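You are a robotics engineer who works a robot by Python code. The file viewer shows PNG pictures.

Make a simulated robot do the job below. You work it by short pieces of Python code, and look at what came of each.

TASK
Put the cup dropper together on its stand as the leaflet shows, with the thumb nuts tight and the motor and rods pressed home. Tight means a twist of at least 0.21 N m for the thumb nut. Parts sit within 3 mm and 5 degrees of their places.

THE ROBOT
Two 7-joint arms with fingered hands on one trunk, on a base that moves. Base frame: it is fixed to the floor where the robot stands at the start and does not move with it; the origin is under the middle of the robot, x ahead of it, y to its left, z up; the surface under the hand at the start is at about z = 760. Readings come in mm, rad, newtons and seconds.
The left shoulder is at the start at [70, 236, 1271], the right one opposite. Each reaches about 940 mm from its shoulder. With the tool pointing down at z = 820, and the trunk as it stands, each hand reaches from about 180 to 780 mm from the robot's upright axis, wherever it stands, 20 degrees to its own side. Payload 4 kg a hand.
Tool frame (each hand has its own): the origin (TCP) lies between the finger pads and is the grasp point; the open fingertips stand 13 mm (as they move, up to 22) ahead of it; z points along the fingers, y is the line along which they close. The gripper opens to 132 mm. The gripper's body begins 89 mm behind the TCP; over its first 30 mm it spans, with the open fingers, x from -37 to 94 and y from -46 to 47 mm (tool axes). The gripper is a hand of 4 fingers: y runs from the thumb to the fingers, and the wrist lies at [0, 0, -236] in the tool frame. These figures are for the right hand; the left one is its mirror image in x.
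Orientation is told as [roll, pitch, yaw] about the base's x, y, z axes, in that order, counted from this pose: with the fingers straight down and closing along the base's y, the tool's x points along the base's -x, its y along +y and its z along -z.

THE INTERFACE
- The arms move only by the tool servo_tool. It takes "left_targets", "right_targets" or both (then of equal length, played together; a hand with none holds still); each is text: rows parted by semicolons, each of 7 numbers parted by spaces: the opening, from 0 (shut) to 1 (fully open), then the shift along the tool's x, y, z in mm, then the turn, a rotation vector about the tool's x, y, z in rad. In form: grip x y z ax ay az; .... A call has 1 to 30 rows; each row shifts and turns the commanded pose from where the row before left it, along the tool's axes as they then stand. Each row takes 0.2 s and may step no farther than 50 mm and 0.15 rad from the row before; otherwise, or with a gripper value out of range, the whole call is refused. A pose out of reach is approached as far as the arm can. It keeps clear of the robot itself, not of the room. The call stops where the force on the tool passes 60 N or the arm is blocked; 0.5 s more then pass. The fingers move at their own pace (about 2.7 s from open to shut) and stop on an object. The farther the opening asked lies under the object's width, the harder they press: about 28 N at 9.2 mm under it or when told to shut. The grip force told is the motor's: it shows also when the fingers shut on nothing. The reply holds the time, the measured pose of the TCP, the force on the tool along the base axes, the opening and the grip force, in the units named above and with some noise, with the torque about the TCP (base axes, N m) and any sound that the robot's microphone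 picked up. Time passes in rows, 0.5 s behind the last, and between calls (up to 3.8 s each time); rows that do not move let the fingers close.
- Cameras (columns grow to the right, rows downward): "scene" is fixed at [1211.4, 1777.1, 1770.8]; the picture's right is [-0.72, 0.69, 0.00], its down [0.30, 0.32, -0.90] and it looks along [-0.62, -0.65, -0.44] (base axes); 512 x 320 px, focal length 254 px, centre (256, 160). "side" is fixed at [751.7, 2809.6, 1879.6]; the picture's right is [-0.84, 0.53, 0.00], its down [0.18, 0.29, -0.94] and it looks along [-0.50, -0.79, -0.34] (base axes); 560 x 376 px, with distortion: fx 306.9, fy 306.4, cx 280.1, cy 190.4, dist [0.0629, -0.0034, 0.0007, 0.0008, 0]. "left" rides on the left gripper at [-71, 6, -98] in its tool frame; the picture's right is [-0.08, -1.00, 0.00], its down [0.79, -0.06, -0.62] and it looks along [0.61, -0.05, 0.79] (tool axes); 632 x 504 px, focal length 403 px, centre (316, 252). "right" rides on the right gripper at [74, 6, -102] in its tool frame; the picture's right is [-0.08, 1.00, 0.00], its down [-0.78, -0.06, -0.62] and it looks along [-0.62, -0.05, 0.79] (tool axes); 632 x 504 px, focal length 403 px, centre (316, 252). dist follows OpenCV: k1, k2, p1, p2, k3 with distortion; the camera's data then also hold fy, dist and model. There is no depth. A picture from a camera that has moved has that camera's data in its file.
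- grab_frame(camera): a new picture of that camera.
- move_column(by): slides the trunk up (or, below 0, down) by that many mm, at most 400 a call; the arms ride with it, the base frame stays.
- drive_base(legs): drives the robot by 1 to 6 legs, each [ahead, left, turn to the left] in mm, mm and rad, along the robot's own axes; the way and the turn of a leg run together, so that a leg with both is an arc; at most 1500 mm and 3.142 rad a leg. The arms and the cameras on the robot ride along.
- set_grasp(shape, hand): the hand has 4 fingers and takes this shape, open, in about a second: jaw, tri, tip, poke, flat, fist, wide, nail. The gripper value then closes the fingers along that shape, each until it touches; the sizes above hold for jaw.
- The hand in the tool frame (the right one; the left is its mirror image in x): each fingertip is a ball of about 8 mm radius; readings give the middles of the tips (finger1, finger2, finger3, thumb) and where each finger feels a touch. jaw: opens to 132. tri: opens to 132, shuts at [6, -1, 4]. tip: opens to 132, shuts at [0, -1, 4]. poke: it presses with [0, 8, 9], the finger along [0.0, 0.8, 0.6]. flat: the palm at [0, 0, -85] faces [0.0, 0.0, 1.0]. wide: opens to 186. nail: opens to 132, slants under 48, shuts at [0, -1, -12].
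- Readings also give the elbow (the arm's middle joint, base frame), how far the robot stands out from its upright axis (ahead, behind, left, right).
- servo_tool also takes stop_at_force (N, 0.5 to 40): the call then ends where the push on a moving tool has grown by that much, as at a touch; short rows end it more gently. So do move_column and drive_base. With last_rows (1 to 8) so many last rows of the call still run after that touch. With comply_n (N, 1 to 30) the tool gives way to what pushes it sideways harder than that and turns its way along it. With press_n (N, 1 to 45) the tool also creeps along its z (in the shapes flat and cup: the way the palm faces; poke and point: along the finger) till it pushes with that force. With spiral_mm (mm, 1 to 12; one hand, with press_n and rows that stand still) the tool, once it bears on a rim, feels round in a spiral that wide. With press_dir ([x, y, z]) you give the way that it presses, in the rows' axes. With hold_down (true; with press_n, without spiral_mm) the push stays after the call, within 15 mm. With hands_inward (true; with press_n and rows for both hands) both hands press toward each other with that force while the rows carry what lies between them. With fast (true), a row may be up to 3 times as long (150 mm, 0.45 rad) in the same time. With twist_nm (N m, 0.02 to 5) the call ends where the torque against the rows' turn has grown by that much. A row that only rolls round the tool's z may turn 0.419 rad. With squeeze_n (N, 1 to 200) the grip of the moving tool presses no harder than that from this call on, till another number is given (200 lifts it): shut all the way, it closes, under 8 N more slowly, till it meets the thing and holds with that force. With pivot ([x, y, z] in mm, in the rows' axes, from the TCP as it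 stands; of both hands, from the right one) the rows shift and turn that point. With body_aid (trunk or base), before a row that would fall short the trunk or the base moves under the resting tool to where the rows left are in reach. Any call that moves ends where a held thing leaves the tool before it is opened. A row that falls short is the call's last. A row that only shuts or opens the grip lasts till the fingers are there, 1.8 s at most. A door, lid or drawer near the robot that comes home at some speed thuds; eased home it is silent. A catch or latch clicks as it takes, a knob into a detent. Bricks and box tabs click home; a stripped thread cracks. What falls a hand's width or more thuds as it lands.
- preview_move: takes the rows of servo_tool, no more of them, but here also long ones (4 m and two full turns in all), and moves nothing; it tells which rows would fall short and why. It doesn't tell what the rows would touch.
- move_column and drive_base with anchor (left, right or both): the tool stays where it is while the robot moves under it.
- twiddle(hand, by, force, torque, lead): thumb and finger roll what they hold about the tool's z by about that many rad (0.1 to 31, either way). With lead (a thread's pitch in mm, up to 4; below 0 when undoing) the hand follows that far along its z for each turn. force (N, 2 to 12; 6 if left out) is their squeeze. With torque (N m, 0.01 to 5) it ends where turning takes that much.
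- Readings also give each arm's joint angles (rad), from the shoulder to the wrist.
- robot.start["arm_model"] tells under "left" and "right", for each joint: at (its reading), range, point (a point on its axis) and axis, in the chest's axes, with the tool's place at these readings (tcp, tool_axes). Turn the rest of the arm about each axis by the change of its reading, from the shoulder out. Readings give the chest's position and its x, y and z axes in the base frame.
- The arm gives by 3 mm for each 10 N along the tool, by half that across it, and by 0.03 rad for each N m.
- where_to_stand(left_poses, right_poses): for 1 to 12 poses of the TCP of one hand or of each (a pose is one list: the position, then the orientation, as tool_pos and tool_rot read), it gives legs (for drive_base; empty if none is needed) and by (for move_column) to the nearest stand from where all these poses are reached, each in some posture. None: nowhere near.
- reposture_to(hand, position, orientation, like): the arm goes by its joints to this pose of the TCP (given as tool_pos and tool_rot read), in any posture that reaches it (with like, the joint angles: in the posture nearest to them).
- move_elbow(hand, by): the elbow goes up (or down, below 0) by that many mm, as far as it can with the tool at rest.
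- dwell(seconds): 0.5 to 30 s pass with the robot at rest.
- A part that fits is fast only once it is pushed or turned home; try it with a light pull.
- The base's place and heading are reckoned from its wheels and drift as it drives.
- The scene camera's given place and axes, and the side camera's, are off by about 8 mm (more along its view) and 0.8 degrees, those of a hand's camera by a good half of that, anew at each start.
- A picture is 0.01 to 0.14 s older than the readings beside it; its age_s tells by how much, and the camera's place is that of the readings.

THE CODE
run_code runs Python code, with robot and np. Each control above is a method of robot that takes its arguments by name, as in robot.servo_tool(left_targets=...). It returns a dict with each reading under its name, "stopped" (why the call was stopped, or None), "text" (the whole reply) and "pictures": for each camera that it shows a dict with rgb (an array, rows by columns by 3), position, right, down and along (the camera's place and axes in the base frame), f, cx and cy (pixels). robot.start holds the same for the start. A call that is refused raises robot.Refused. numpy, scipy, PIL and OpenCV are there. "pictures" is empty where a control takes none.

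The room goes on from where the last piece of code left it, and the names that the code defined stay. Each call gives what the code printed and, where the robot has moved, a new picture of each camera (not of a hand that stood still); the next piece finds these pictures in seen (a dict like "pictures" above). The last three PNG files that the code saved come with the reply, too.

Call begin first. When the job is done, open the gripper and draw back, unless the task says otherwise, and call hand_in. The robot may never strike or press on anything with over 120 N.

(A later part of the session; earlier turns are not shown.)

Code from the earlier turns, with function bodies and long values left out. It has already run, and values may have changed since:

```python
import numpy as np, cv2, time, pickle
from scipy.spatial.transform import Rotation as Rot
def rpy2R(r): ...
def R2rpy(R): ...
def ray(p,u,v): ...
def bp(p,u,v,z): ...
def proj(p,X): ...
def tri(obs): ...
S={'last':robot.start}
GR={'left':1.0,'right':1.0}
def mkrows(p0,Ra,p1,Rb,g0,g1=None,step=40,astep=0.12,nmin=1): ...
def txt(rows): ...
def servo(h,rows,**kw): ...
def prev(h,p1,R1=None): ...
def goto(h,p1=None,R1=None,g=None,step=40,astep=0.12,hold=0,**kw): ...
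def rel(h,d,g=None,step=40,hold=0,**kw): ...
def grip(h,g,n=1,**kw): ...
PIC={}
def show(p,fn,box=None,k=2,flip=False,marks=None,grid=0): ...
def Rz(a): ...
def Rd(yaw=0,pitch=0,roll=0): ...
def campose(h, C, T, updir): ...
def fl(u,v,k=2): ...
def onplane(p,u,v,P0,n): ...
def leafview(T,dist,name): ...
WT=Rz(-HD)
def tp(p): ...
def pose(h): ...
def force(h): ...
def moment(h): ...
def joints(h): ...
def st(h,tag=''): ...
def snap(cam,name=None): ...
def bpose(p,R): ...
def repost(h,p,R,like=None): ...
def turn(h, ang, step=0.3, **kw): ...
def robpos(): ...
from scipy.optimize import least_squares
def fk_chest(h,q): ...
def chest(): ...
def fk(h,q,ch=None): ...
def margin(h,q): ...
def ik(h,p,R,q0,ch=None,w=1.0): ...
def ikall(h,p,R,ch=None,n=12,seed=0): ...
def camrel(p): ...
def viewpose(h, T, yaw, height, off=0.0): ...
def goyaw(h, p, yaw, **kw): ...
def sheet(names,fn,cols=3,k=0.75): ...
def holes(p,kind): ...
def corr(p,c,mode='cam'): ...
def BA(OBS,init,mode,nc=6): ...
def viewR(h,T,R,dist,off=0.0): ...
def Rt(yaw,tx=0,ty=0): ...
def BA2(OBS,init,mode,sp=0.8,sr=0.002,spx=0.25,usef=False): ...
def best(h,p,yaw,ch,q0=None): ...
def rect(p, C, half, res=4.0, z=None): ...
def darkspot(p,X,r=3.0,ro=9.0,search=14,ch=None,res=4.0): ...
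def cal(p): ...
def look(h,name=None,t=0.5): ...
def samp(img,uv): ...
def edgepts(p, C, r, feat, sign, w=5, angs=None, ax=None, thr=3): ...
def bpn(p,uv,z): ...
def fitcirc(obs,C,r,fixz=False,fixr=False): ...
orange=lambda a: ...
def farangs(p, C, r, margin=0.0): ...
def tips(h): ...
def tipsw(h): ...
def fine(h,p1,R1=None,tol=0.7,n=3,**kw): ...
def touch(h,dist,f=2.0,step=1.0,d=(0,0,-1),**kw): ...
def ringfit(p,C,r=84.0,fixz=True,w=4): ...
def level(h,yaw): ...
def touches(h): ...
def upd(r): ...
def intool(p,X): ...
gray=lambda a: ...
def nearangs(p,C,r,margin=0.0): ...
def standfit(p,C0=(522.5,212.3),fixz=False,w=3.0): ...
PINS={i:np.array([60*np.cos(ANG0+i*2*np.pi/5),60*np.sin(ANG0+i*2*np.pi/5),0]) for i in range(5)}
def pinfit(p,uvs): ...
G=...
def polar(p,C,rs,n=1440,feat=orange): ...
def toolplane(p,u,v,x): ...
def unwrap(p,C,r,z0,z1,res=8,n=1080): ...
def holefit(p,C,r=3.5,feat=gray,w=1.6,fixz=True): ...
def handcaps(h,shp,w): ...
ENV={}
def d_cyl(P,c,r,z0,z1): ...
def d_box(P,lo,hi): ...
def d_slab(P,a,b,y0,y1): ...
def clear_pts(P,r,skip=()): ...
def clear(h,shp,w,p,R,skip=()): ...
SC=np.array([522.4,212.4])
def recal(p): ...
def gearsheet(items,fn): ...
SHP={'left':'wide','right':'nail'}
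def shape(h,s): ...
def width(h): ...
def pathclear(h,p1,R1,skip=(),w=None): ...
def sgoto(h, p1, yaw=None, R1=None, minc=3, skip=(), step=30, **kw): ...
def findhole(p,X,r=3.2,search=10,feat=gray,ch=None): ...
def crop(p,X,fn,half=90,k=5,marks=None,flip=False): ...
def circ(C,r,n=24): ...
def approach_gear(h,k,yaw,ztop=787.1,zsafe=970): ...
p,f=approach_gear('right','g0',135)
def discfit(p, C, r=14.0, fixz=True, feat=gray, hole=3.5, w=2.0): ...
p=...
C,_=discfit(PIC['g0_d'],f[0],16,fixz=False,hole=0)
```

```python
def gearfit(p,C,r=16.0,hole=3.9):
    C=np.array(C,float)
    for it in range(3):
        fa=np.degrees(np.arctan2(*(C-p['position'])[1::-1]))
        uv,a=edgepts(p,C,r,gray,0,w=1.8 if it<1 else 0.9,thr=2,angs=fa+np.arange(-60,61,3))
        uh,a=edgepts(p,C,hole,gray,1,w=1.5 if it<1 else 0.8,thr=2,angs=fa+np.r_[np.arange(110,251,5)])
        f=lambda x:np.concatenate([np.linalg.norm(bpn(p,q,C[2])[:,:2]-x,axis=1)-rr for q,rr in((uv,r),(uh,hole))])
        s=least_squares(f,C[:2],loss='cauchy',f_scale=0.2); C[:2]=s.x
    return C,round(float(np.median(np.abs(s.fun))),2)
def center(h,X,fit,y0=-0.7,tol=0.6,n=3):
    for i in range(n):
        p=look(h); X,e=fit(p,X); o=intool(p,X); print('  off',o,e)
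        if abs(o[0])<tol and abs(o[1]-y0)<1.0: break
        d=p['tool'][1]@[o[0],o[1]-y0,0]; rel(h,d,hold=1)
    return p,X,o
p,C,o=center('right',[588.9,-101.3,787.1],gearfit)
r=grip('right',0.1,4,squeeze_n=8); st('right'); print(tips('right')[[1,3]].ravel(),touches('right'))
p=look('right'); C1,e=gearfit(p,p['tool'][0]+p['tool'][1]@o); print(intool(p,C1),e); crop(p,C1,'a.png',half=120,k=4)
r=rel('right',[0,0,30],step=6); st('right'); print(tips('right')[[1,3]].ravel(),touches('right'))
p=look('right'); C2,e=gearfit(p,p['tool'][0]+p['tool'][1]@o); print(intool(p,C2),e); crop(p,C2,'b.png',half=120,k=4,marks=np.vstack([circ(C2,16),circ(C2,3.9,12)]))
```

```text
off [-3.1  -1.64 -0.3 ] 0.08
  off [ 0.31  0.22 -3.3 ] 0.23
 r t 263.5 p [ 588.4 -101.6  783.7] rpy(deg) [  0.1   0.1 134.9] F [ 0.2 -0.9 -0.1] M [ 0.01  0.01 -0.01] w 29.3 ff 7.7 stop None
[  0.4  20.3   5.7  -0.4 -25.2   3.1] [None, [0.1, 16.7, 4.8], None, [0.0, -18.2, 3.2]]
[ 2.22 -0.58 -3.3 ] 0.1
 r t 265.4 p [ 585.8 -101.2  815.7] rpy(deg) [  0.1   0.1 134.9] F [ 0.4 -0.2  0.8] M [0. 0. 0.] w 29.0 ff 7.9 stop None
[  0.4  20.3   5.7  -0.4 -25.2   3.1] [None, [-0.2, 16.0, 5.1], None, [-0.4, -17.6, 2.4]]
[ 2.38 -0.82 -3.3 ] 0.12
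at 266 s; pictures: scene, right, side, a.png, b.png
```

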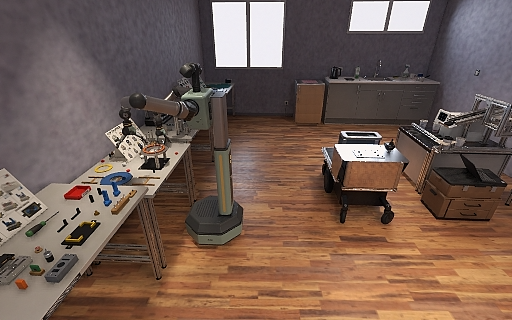

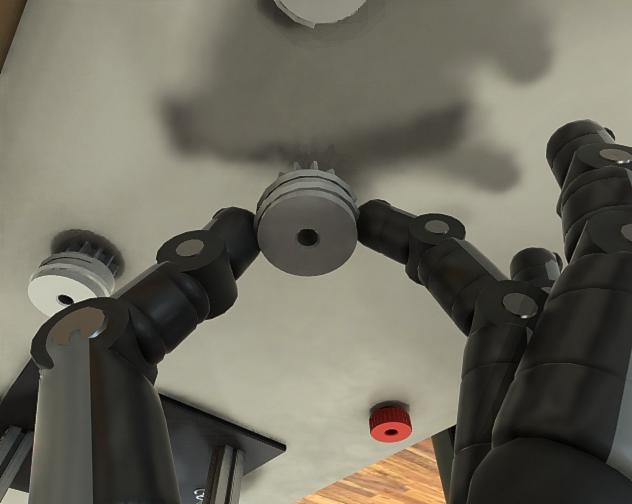

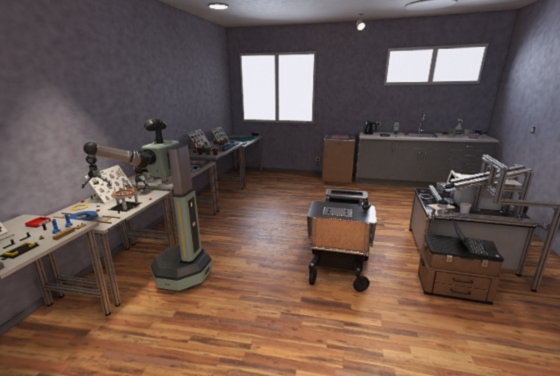

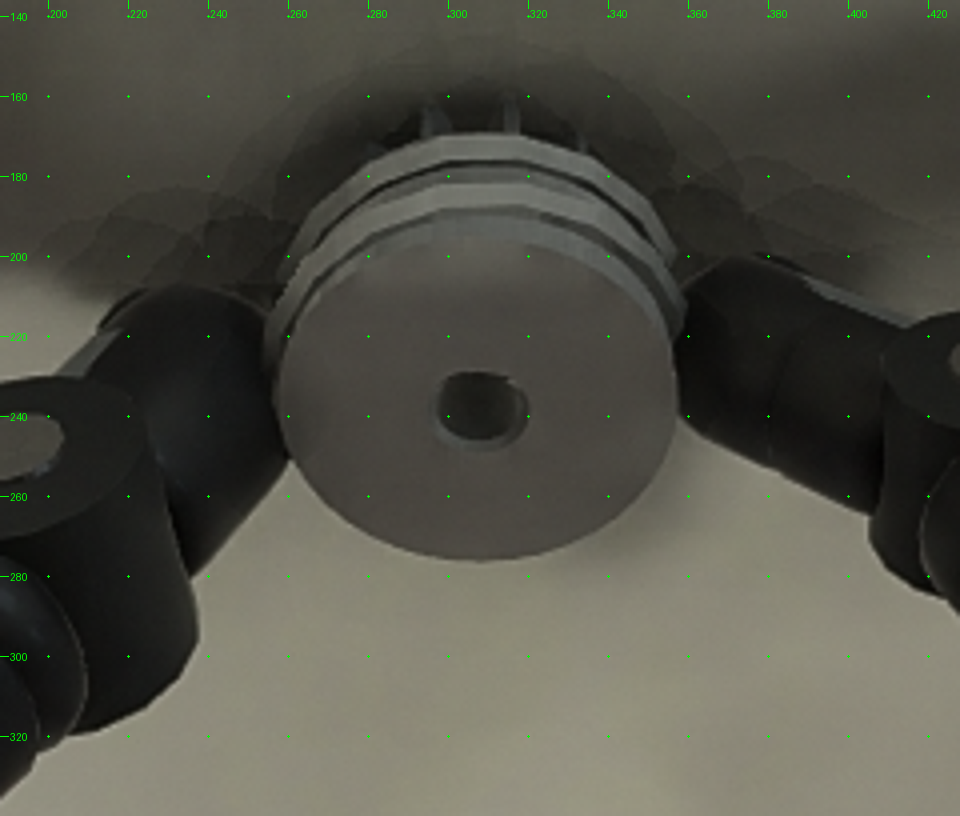

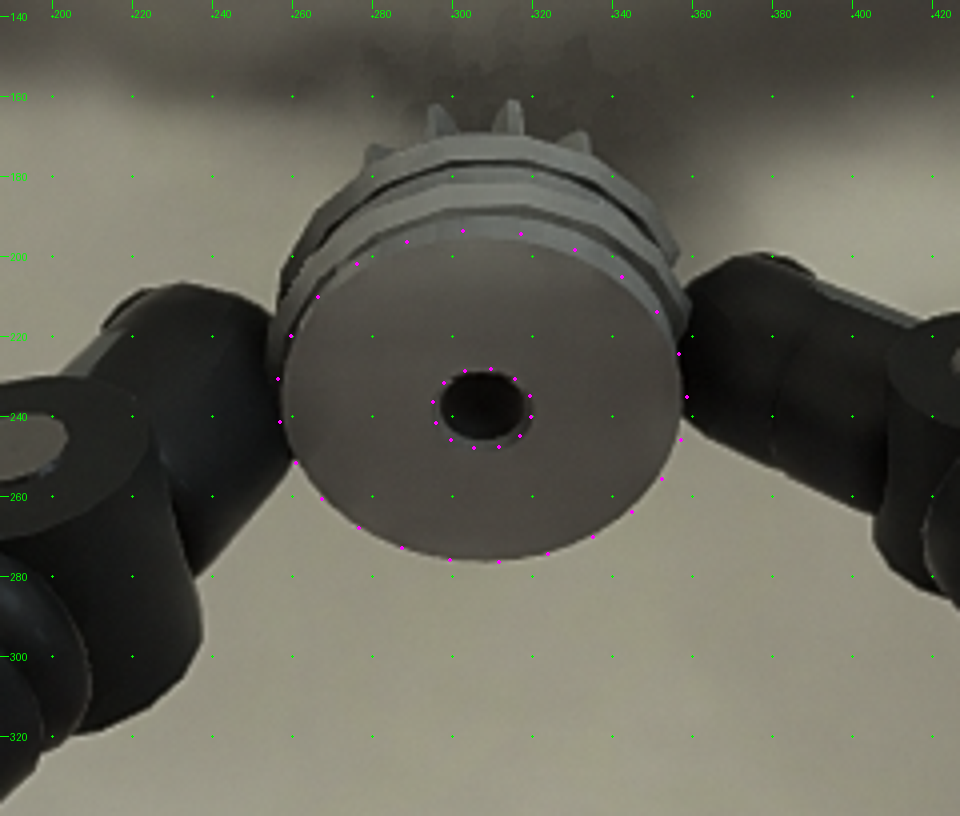

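```python
lib7=r'''
FIL={}
def rawpose(h):
    r=S['last']; return WT@np.array(r[h+'_tool_pos'],float), WT@rpy2R(r[h+'_tool_rot'])
def freset(h): FIL[h]={'p':rawpose(h)[0],'v':0.8,'z':rawpose(h)[0]}
def fmeas(h):
    F=FIL[h];z=rawpose(h)[0]
    if np.linalg.norm(z-F['z'])<0.35: F['z']=z; return
    F['z']=z
    if np.linalg.norm(z-F['p'])>3.2*np.sqrt(3*(F['v']+0.8))*0.8: freset(h); return
    k=F['v']/(F['v']+0.8);F['p']=F['p']+k*(z-F['p']);F['v']*=(1-k)
def upd(r):
    if 'left_tool_pos' in r:
        S['last']=dict(r)
        for h in FIL: fmeas(h)
    return r
def pose(h): return FIL[h]['p'].copy(), rawpose(h)[1]
LOG=[]
def servo(h,rows,**kw):
    r=None
    for i in range(0,len(rows),30):
        ch=rows[i:i+30];p,R=pose(h);d=np.zeros(3);ang=0
        pv=np.array(kw.get('pivot',[0,0,0]),float)
        for w in ch:
            R2=R@Rot.from_rotvec(w[4:7]).as_matrix();d+=R@np.array(w[1:4])+R@pv-R2@pv;R=R2;ang+=np.linalg.norm(w[4:7])
        r=robot.servo_tool(**{h+'_targets':txt(ch)},**kw)
        F=FIL[h];F['p']=F['p']+d
        if np.linalg.norm(d)+ang>0: F['v']+=0.06+(0.006*np.linalg.norm(d))**2+(1.0*ang)**2
        if r['stopped'] or any(k in kw for k in('press_n','comply_n')): F['v']+=25; F['z']=F['z']+99
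        upd(r); GR[h]=ch[-1][0]
        extra=[l for l in r['text'].split('\n') if not any(l.startswith(s) for s in('t:','left_','right_','trunk travel','robot x','stands out','chest ','left joints','right joints','stopped in row'))]
        if extra: print('  [msg]',' | '.join(extra))
        if r['stopped']: print('  STOP:',r['stopped'][:70]); break
    return r
def body(fn,**kw):
    r=fn(**kw)
    S['last']=dict(r)
    for h in('left','right'): freset(h)
    if r['stopped']: print('STOP',r['stopped'])
    return r
'''
open('lib7.py','w').write(lib7); exec(lib7)
freset('left');freset('right')
# scale of the held gear's top disc
p=look('right'); t,R=p['tool']
def scalefit(p,o,r=16.0):
    t,R=p['tool'];C=t+R@o
    for it in range(4):
        fa=np.degrees(np.arctan2(*(C-p['position'])[1::-1]))
        uv,a=edgepts(p,C,r,gray,0,w=1.0 if it<1 else 0.6,thr=0.5,angs=np.arange(0,360,2))
        f=lambda x:np.linalg.norm(bpn(p,uv,x[2])[:,:2]-x[:2],axis=1)-r
        s=least_squares(f,C,loss='cauchy',f_scale=0.1);C=s.x
    return intool(p,C),np.median(np.abs(s.fun)),C
for o0 in([0.8,-0.8,-1.1],[1.6,-0.8,-2.2],[0,-0.8,0]): print(scalefit(p,np.array(o0)))
o,e,C=scalefit(p,np.array([0.8,-0.8,-1.1]))
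tt=[C+[14*np.cos(a),14*np.sin(a),-28] for a in np.radians(np.arange(240,391,30))]
crop(p,C,'a.png',half=100,k=5,marks=np.vstack([circ(C,16),circ(C,3.9,12),tt]))
```

```text
(array([ 0.62, -1.07, -1.22]), np.float64(0.014442872819181218), array([ 587.05, -100.91,  816.92]))
(array([ 0.63, -1.07, -1.23]), np.float64(0.013582055100702206), array([ 587.05, -100.92,  816.93]))
(array([ 0.6 , -1.06, -1.18]), np.float64(0.010464807129842768), array([ 587.03, -100.9 ,  816.88]))
at 266 s; pictures: scene, side, a.png
```

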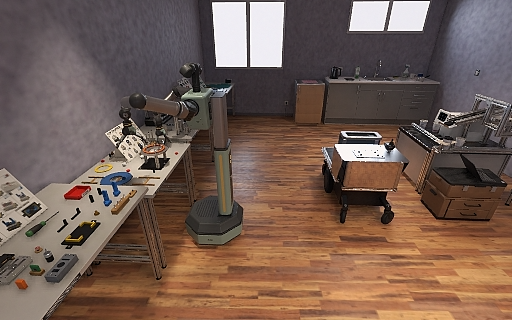

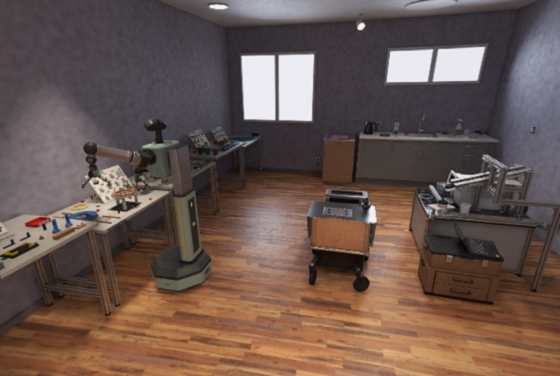

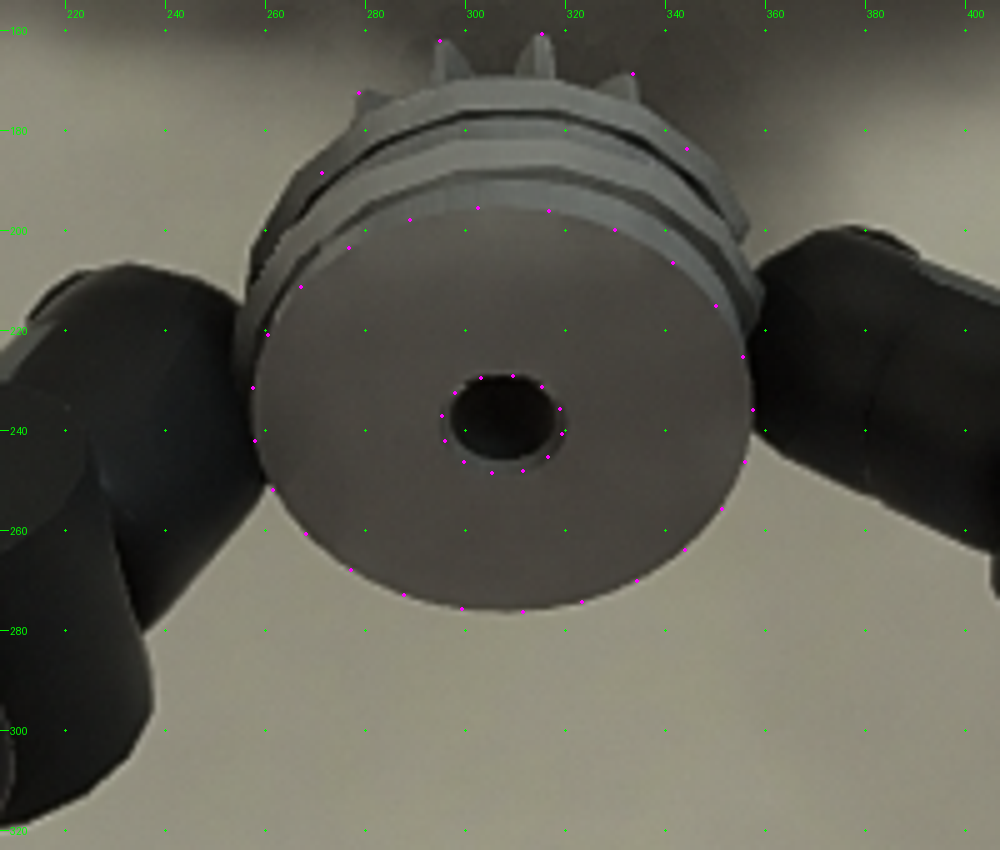

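```python
RH=45.8
HELD={'right':o.copy()}; del ENV['g0']
for k in('g1','g2','g3','g4'): ENV[k]=(d_cyl,G[k][:2].copy(),17.5,760,788)
def over(h,xy,z,yaw):
    R=Rd(np.radians(yaw)); o=R@HELD[h]; return np.array([xy[0]-o[0],xy[1]-o[1],z])
p0,_=pose('right'); sgoto('right',[p0[0],p0[1],995],step=20)
sgoto('right',over('right',SC+PINS[3][:2],995,105),105,step=25)
sgoto('right',over('right',SC+PINS[3][:2],975,105),105,step=10)
p=look('right','p3h'); st('right'); Cs,e,n=standfit(p); print(Cs,e,n); o,e,C=scalefit(p,HELD['right']); print(o,e,C)
pins=[Cs+PINS[i]+[0,0,24] for i in range(5)]
show(p,'a.png',k=2,grid=50,marks=proj(p,np.vstack([pins,circ(Cs,RH,60)])))
```

```text
r t 274.3 p [473.5 177.4 975. ] rpy(deg) [ -0.   -0.1 105.1] F [-0.4 -0.1 -0.6] M [ 0.01 -0.01  0.01] w 28.9 ff 8.2 stop None
[521.48 212.41 893.95] 0.09157100055790579 77
[ 0.7  -1.21 -1.32] 0.020690355028257557 [474.89 177.02 976.32]
at 274 s; pictures: scene, right, side, a.png
```

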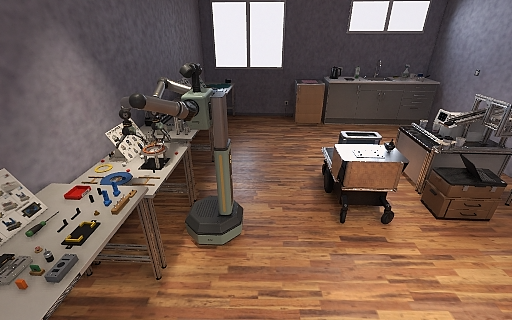

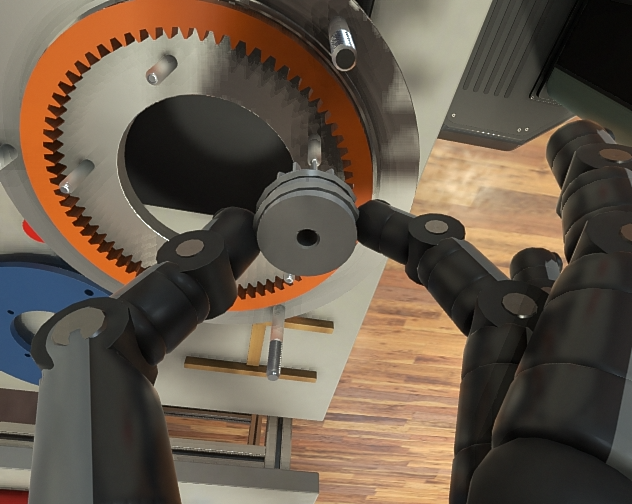

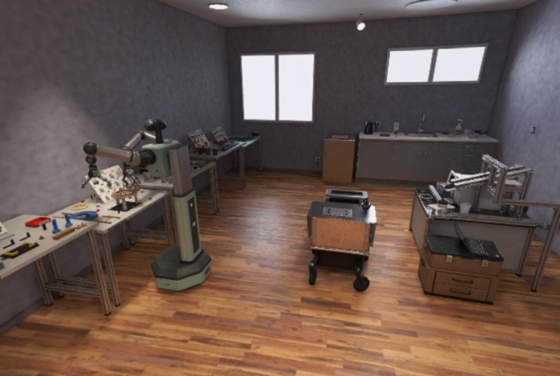

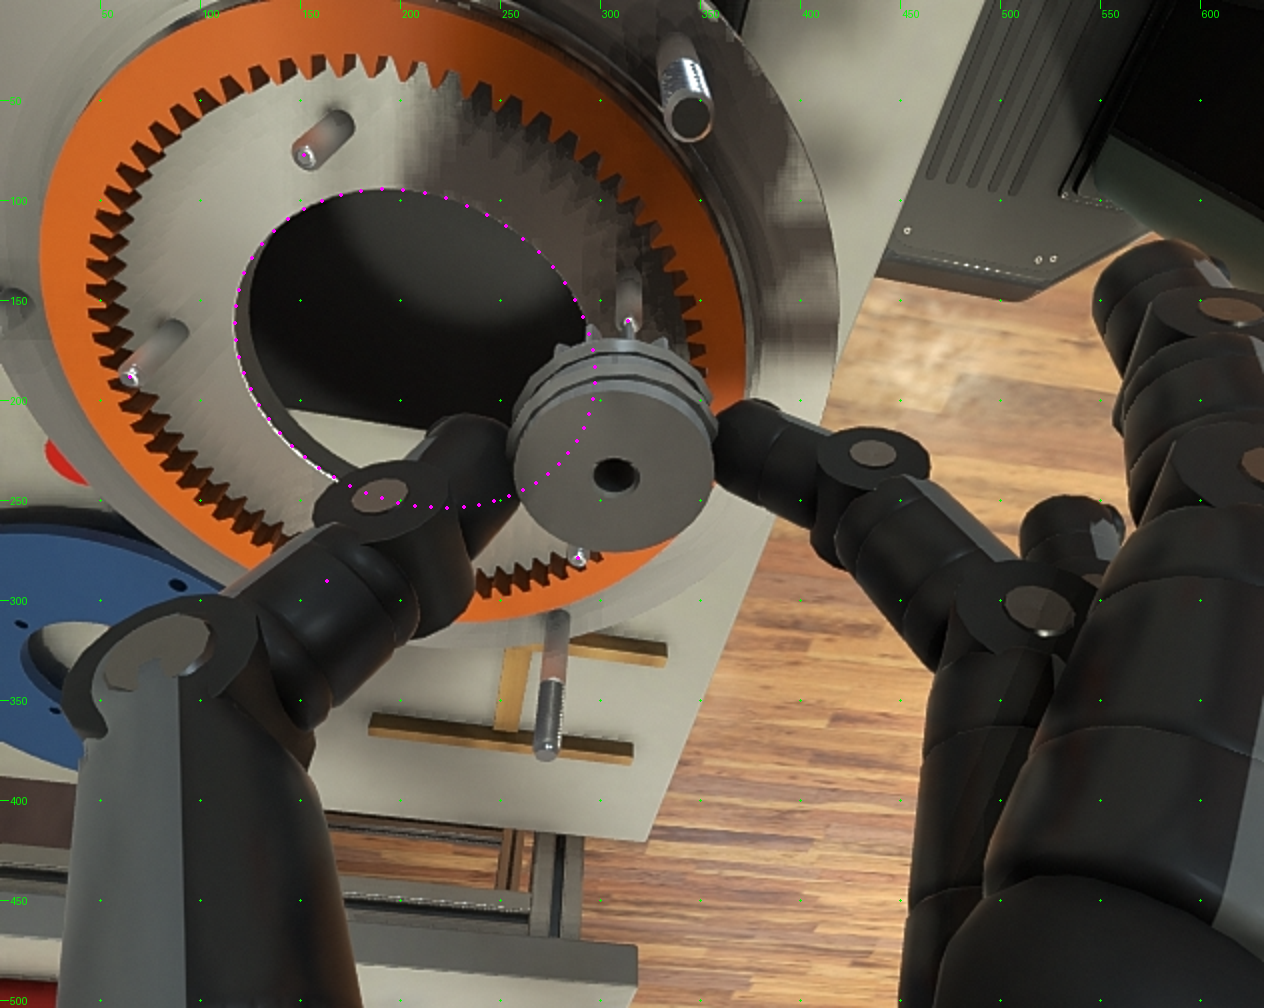

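```python
def ringphase(p,Cs):
    C=np.array([Cs[0],Cs[1],Cs[2]+10.0])
    for it in range(3):
        uv,a=edgepts(p,C,84,orange,-1,w=2.5 if it==0 else 1.2,angs=farangs(p,C,84),thr=8)
        C,_,e=fitcirc([(p,uv)],C,84,fixz=True,fixr=True)
    n=2160;a=np.arange(n)*2*np.pi/n
    s=polar(p,C,[72.0,72.5,73,73.5],n,feat=lambda x:x[...,0]-x[...,2]).mean(0); ref=polar(p,C,[76.5,78],n,feat=lambda x:x[...,0]-x[...,2]).min(0)
    uv=proj(p,C+72*np.stack([np.cos(a),np.sin(a),0*a],1)); ins=(uv[:,0]>3)&(uv[:,0]<629)&(uv[:,1]>3)&(uv[:,1]<501)
    zs=[]
    for j in range(72):
        sl=slice(j*30,j*30+30)
        if ins[sl].all() and ref[sl].min()>50:
            z=(-(s[sl]/ref[sl])*np.exp(1j*72*a[sl])).mean()
            if abs(z)>0.1: zs.append(z/abs(z))
    z=np.mean(zs);return C,np.degrees(np.angle(z))/72%5,abs(z),len(zs)
def needphase(Cr,gam,Cs,phi):
    # world angle (mod 30) that a tooth of the gear on the pin at phi must have
    ph=np.radians(phi);u=np.array([np.cos(ph),np.sin(ph)]);v=np.array([-u[1],u[0]])
    g=gam+5*np.round((phi-gam)/5);pt=Cr[:2]+72*np.array([np.cos(np.radians(g)),np.sin(np.radians(g))])
    return (phi+np.degrees((pt-Cs[:2])@v/12)+15)%30-15
Cr,gam,q_,n=ringphase(p,Cs); print(Cr-Cs,gam,q_,n,[round(needphase(Cr,gam,Cs,72*i-0.2),1) for i in range(5)])
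p6=recal(PIC['r6']);Cs6=standfit(p6)[0];Cr6,g6,q6,n6=ringphase(p6,Cs6);print(Cr6-Cs6,g6,q6,n6)
def align(h,off,zp,hgt,fit,tol=0.35,n=3,lift=None):
    # off: place of the pin from the stand's centre; zp: its top over the plate; hgt: height of the held part
    for it in range(n+1):
        p=look(h); Cs,e,m=standfit(p); o,e2,C=fit(p,HELD[h]); HELD[h]=o
        d=Cs[:2]+off[:2]-C[:2]; gap=C[2]-hgt-Cs[2]-zp
        print('  stand',Cs,round(e,2),m,'held',o,round(e2,2),'d',d,'gap %.1f'%gap)
        if np.hypot(*d)<tol or it==n: break
        rel(h,[d[0],d[1],0],hold=1)
    return p,Cs,d,gap
p,Cs,d,gap=align('right',PINS[3],24,28,scalefit,n=1)
rel('right',[0,0,-(gap-4)],step=5)
p,Cs,d,gap=align('right',PINS[3],24,28,scalefit)
```

```text
[ 0.53  0.23 10.  ] 4.6569481552653995 0.9786213993794941 52 [np.float64(0.0), np.float64(-3.1), np.float64(-3.4), np.float64(-0.4), np.float64(1.7)]
[ 0.57  0.17 10.  ] 4.510409497965615 0.9878434880899022 56
  stand [521.43 212.45 893.85] 0.08 77 held [ 0.69 -1.21 -1.31] 0.01 d [-2.12  0.33] gap 30.5
  stand [521.46 212.75 894.23] 0.1 78 held [ 0.71 -1.22 -1.32] 0.01 d [-0.43  0.31] gap 30.5
  stand [522.29 212.55 894.44] 0.1 80 held [ 0.75 -1.22 -1.39] 0.02 d [0.31 0.37] gap 3.8
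  stand [523.31 212.98 894.99] 0.09 82 held [ 0.78 -1.22 -1.44] 0.02 d [1.1  0.41] gap 3.0
  stand [522.6  212.28 894.96] 0.1 77 held [ 0.76 -1.22 -1.39] 0.02 d [-0.54 -0.53] gap 3.5
  stand [522.32 212.47 894.96] 0.08 81 held [ 0.75 -1.23 -1.4 ] 0.02 d [0.2  0.46] gap 3.7
at 281 s; pictures: scene, right, side
```

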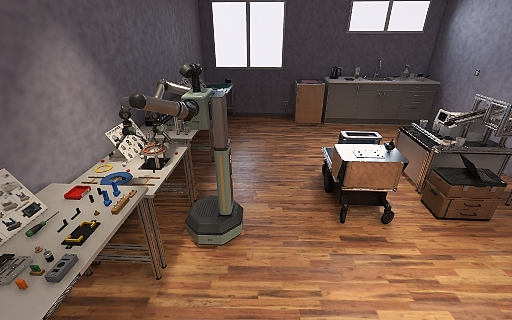

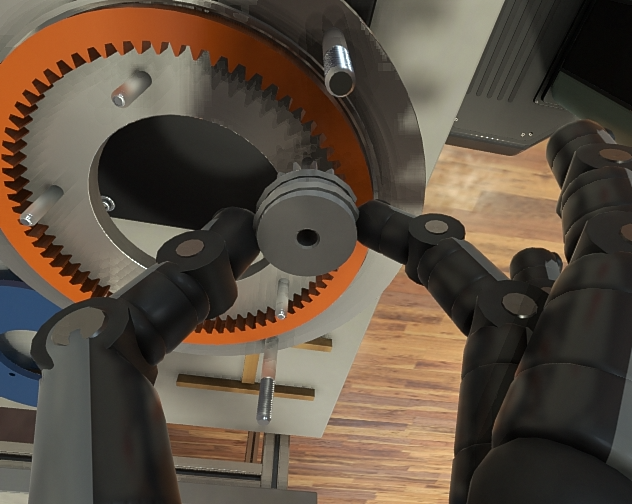

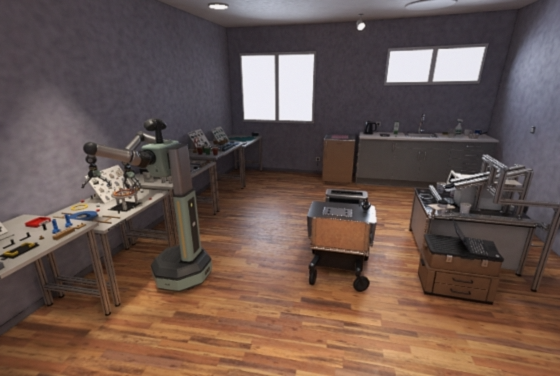

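```python
def status(h,off,hgt,fit):
    p=look(h); Cs,e,m=standfit(p); o,e2,C=fit(p,HELD[h])
    print('  stand',Cs,round(e,2),m,'held',o,round(e2,2),'d',Cs[:2]+off[:2]-C[:2],'bottom over plate %.1f'%(C[2]-hgt-Cs[2]),'F',force(h)); return p,Cs,C
r=touch('right',gap+24+2,f=3,step=1.2); st('right')
p,Cs,C=status('right',PINS[3],28,scalefit)
```

```text
STOP: stopped in row 19 (right hand): the force on the tool changed by as mu
 r t 285.2 p [473.2 176.8 929.9] rpy(deg) [  0.   -0.2 105.1] F [-0.9  1.7 -1.5] M [-0.03  0.01 -0.01] w 28.9 ff 8.2 stop stopped in row 19 (right hand): the force on the tool changed by as much as was asked; the commanded pose now lies on the row's line, as far along as the tool got
  stand [523.47 211.63 895.96] 0.08 83 held [ 2.41 -1.18 -3.78] 0.12 d [-0.18  1.81] bottom over plate 9.7 F [-0.41  2.61 -1.  ]
at 286 s; pictures: scene, right, side
```

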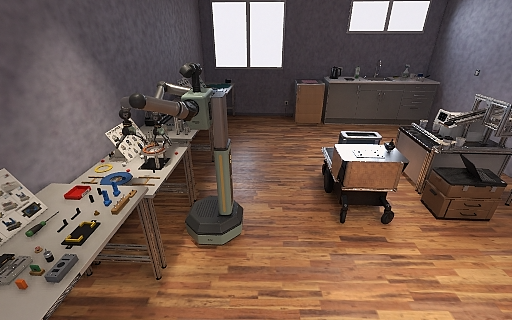

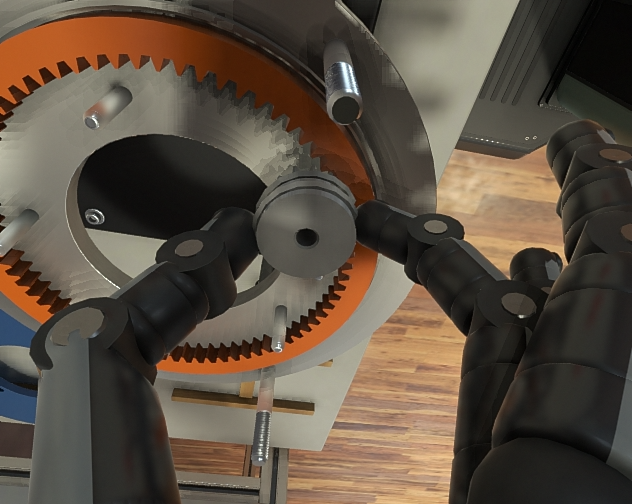

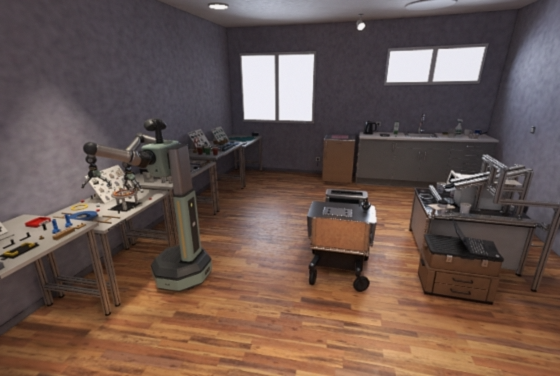

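```python
pin=Cs+PINS[3]
crop(p,pin+[0,0,24],'a.png',half=110,k=5,marks=np.vstack([circ(pin+[0,0,24],3,8),circ(pin,3,8),circ(pin,14,24)]))
print(touches('right'),tips('right')[[1,3]].ravel())
pl=look('left'); crop(pl,pin+[0,0,24],'b.png',half=100,k=5,flip=True)
```

```text
[None, [-0.3, 14.6, 4.2], None, [-0.3, -18.3, 3.2]] [  0.4  20.3   5.7  -0.4 -25.2   3.1]
at 286 s; pictures: scene, side, a.png, b.png
```

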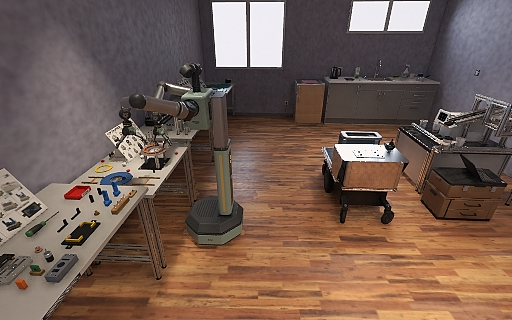

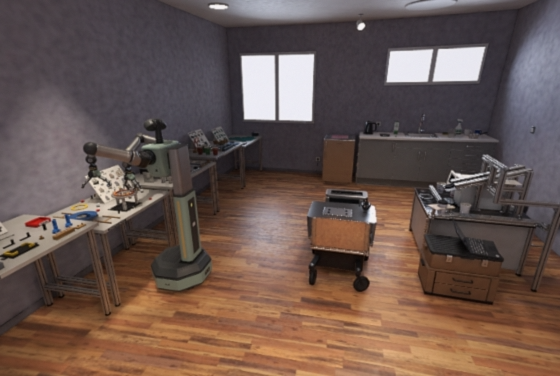

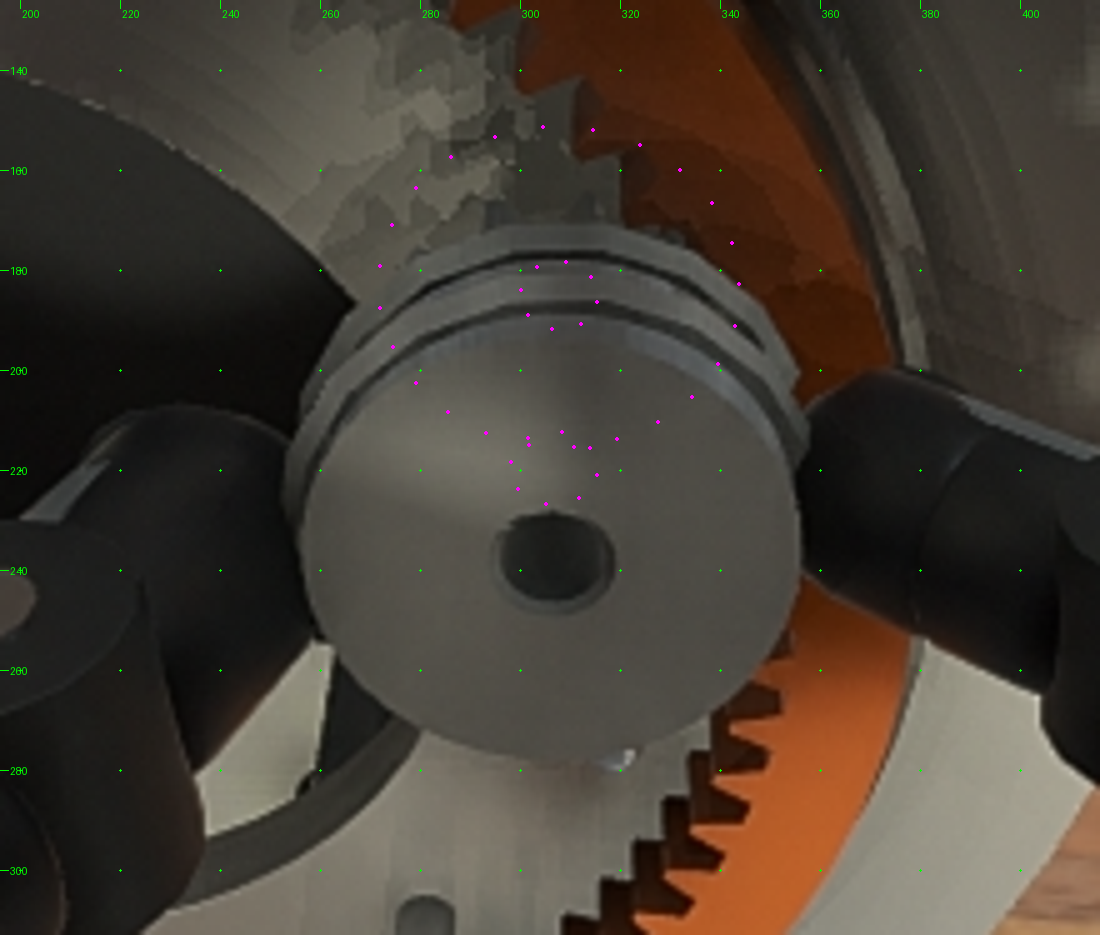

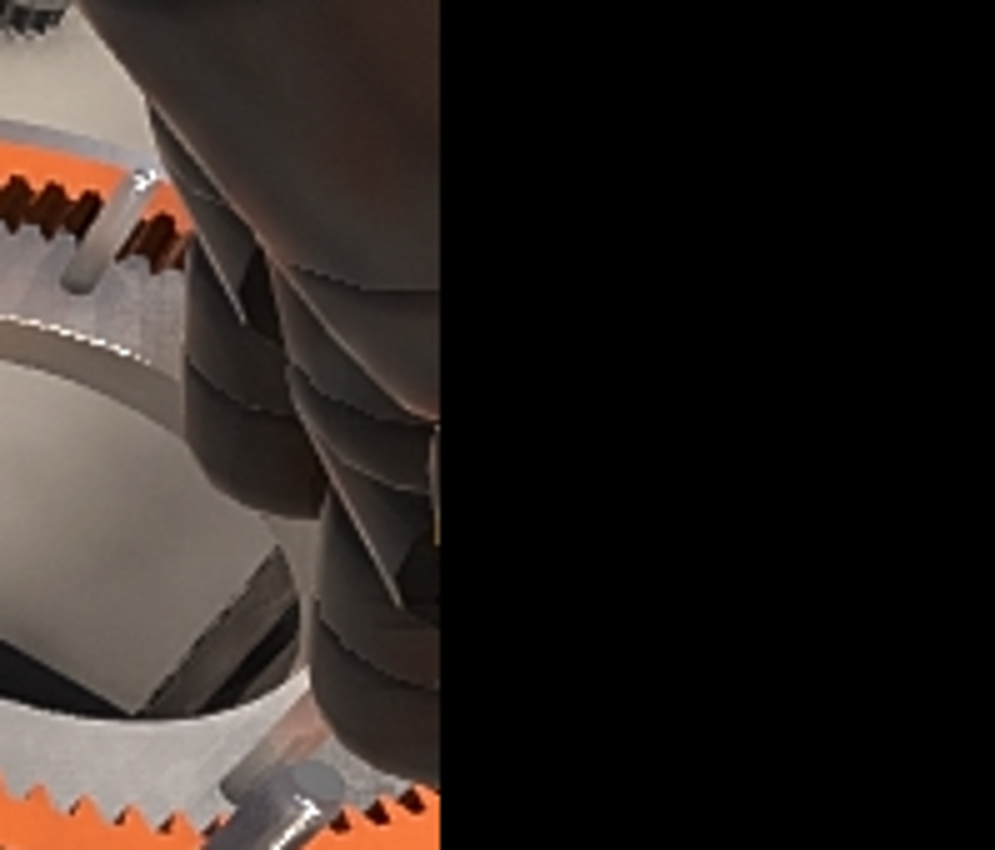

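```python
def tiltfit(p,C,r=16.0,feat=gray,w0=1.5):
    x=np.r_[C,0,0.]
    def axes(x): Rr=Rot.from_rotvec([x[3],x[4],0]).as_matrix(); return Rr[:,0],Rr[:,1],Rr[:,2]
    for it in range(6):
        e1,e2,n=axes(x); uv,a=edgepts(p,x[:3],r,feat,0,w=w0 if it<2 else 0.6,thr=0.5,angs=np.arange(0,360,2),ax=(e1,e2))
        d=p['along']+((uv[:,:1]-p['cx'])/p['f'])*p['right']+((uv[:,1:]-p['cy'])/p['f'])*p['down']
        def f(x):
            n=axes(x)[2];P_=p['position']+d*(((x[:3]-p['position'])@n)/(d@n))[:,None];return np.linalg.norm(P_-x[:3],axis=1)-r
        s=least_squares(f,x,loss='cauchy',f_scale=0.1,x_scale=[1,1,1,.02,.02]);x=s.x
    return x[:3],axes(x)[2],np.median(np.abs(s.fun))
t,R=p['tool']; Ct,nn,e=tiltfit(p,t+R@HELD['right']); print(Ct,intool(p,Ct),np.degrees(nn[:2]),e,'pin',pin)
print(tiltfit(PIC['p3h'],PIC['p3h']['tool'][0]+PIC['p3h']['tool'][1]@HELD['right']))
shape('left','jaw')
pp,R=campose('left',[600,390,1010],[474,177,915],[0,0,1]); print(pp,R[:,2],pathclear('left',pp,R),prev('left',pp,R))
```

```text
[474.79 176.23 931.34] [ 0.91 -1.38 -1.47] [ 0.21 -3.49] 0.016979203421168876 pin [474.81 176.54 895.96]
(array([474.88, 176.95, 976.4 ]), array([-0.,  0.,  1.]), np.float64(0.01365066739889187))
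[542.87 295.85 963.  ] [-0.26 -0.44 -0.86] (20.5, 'stud1') every row is in reach
left fingertips at the last pose, as now bent (base frame): [[594.0, -112.0, 943.0], [575.0, -116.0, 955.0], [555.0, -118.0, 967.0], [601.0, -264.0, 963.0]]
at 287 s; pictures: scene, left, side
```

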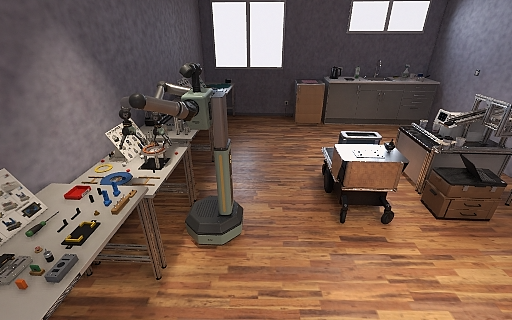

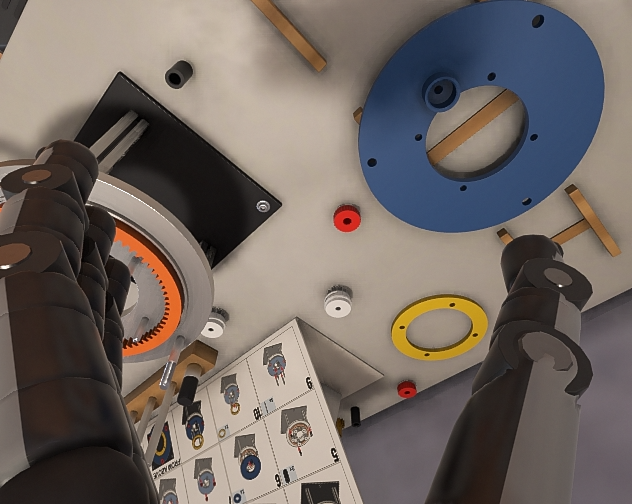

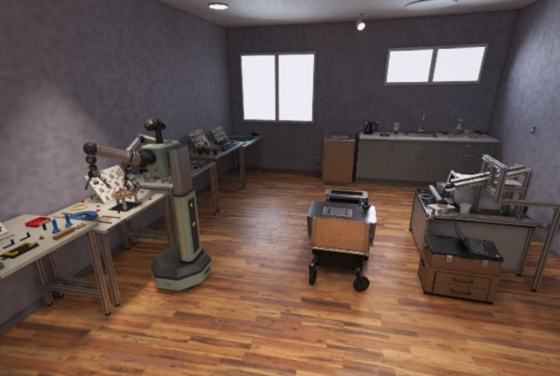

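```python
def gstatus(h,off,hgt=28,r=16.0):
    p=look(h); Cs,e,m=standfit(p); t,R=p['tool']; C,nn,e2=tiltfit(p,t+R@HELD[h],r); HELD[h]=intool(p,C)
    print('  stand',Cs,round(e,2),m,'held',HELD[h],round(e2,2),'tilt',np.degrees(nn[:2]),'d',Cs[:2]+off[:2]-C[:2],'bottom over plate %.1f'%(C[2]-hgt-Cs[2]),'F',force(h)); return p,Cs,C,nn
rel('right',[0,1.3,0],hold=2); p,Cs,C,nn=gstatus('right',PINS[3])
r=touch('right',10,f=3,step=1.0); p,Cs,C,nn=gstatus('right',PINS[3])
```

```text
stand [523.54 211.83 896.01] 0.08 82 held [ 0.99 -1.32 -1.48] 0.01 tilt [-0.29 -2.  ] d [-0.   -0.29] bottom over plate 7.6 F [-0.14  0.14 -0.2 ]
  stand [523.21 211.46 895.01] 0.09 88 held [ 2.51 -1.19 -2.43] 0.1 tilt [ 0.77 -6.07] d [-0.43  0.63] bottom over plate -0.6 F [-0.29  0.28  0.4 ]
at 291 s; pictures: scene, right, side
```

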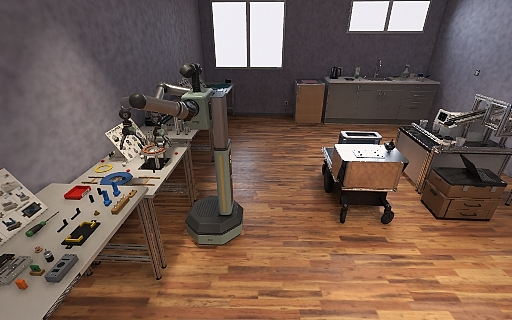

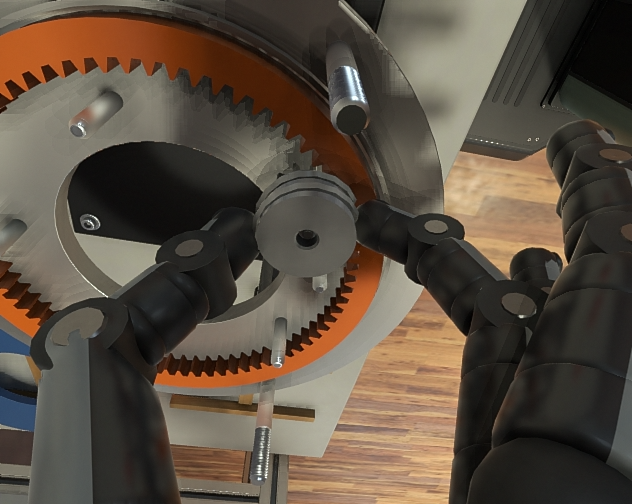

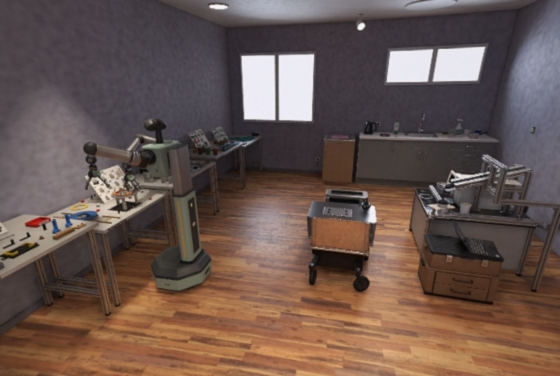

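```python
r=touch('right',4,f=2.5,step=0.7); st('right')
grip('right',0.34,2); rel('right',[0,0,20],step=7)
def seated(h,off,hgt=28,r=16.0):
    p=look(h); Cs,e,m=standfit(p); C,nn,e2=tiltfit(p,Cs+off+[0,0,hgt],r,w0=1.0)
    print('  stand',Cs,round(e,2),m,'part-pin',C-Cs-off,'tilt',np.degrees(nn[:2]),round(e2,2)); return p,Cs,C
p,Cs,C=seated('right',PINS[3]); crop(p,C,'a.png',half=110,k=5,marks=circ(C,16))
Cr,gam,q_,n=ringphase(p,Cs); print(Cr-Cs,gam,q_,n,[round(needphase(Cr,gam,Cs,72*i-0.2),1) for i in range(5)])
```

```text
STOP: stopped in row 3 (right hand): the force on the tool changed by as muc
 r t 292.4 p [472.9 178.3 919.6] rpy(deg) [  0.   -0.1 105.1] F [ 0.  -0.1  0.4] M [ 0.01 -0.03  0.01] w 29.1 ff 7.7 stop stopped in row 3 (right hand): the force on the tool changed by as much as was asked; the commanded pose now lies on the row's line, as far along as the tool got
  stand [522.23 212.13 894.75] 0.09 87 part-pin [ 0.21  0.31 26.77] tilt [-2.04 -4.96] 0.07
[ 0.91 -0.19 10.  ] 4.660889792307211 0.9411694416254243 48 [np.float64(-1.9), np.float64(-5.4), np.float64(-2.9), np.float64(2.2), np.float64(2.8)]
at 296 s; pictures: scene, right, side, a.png
```

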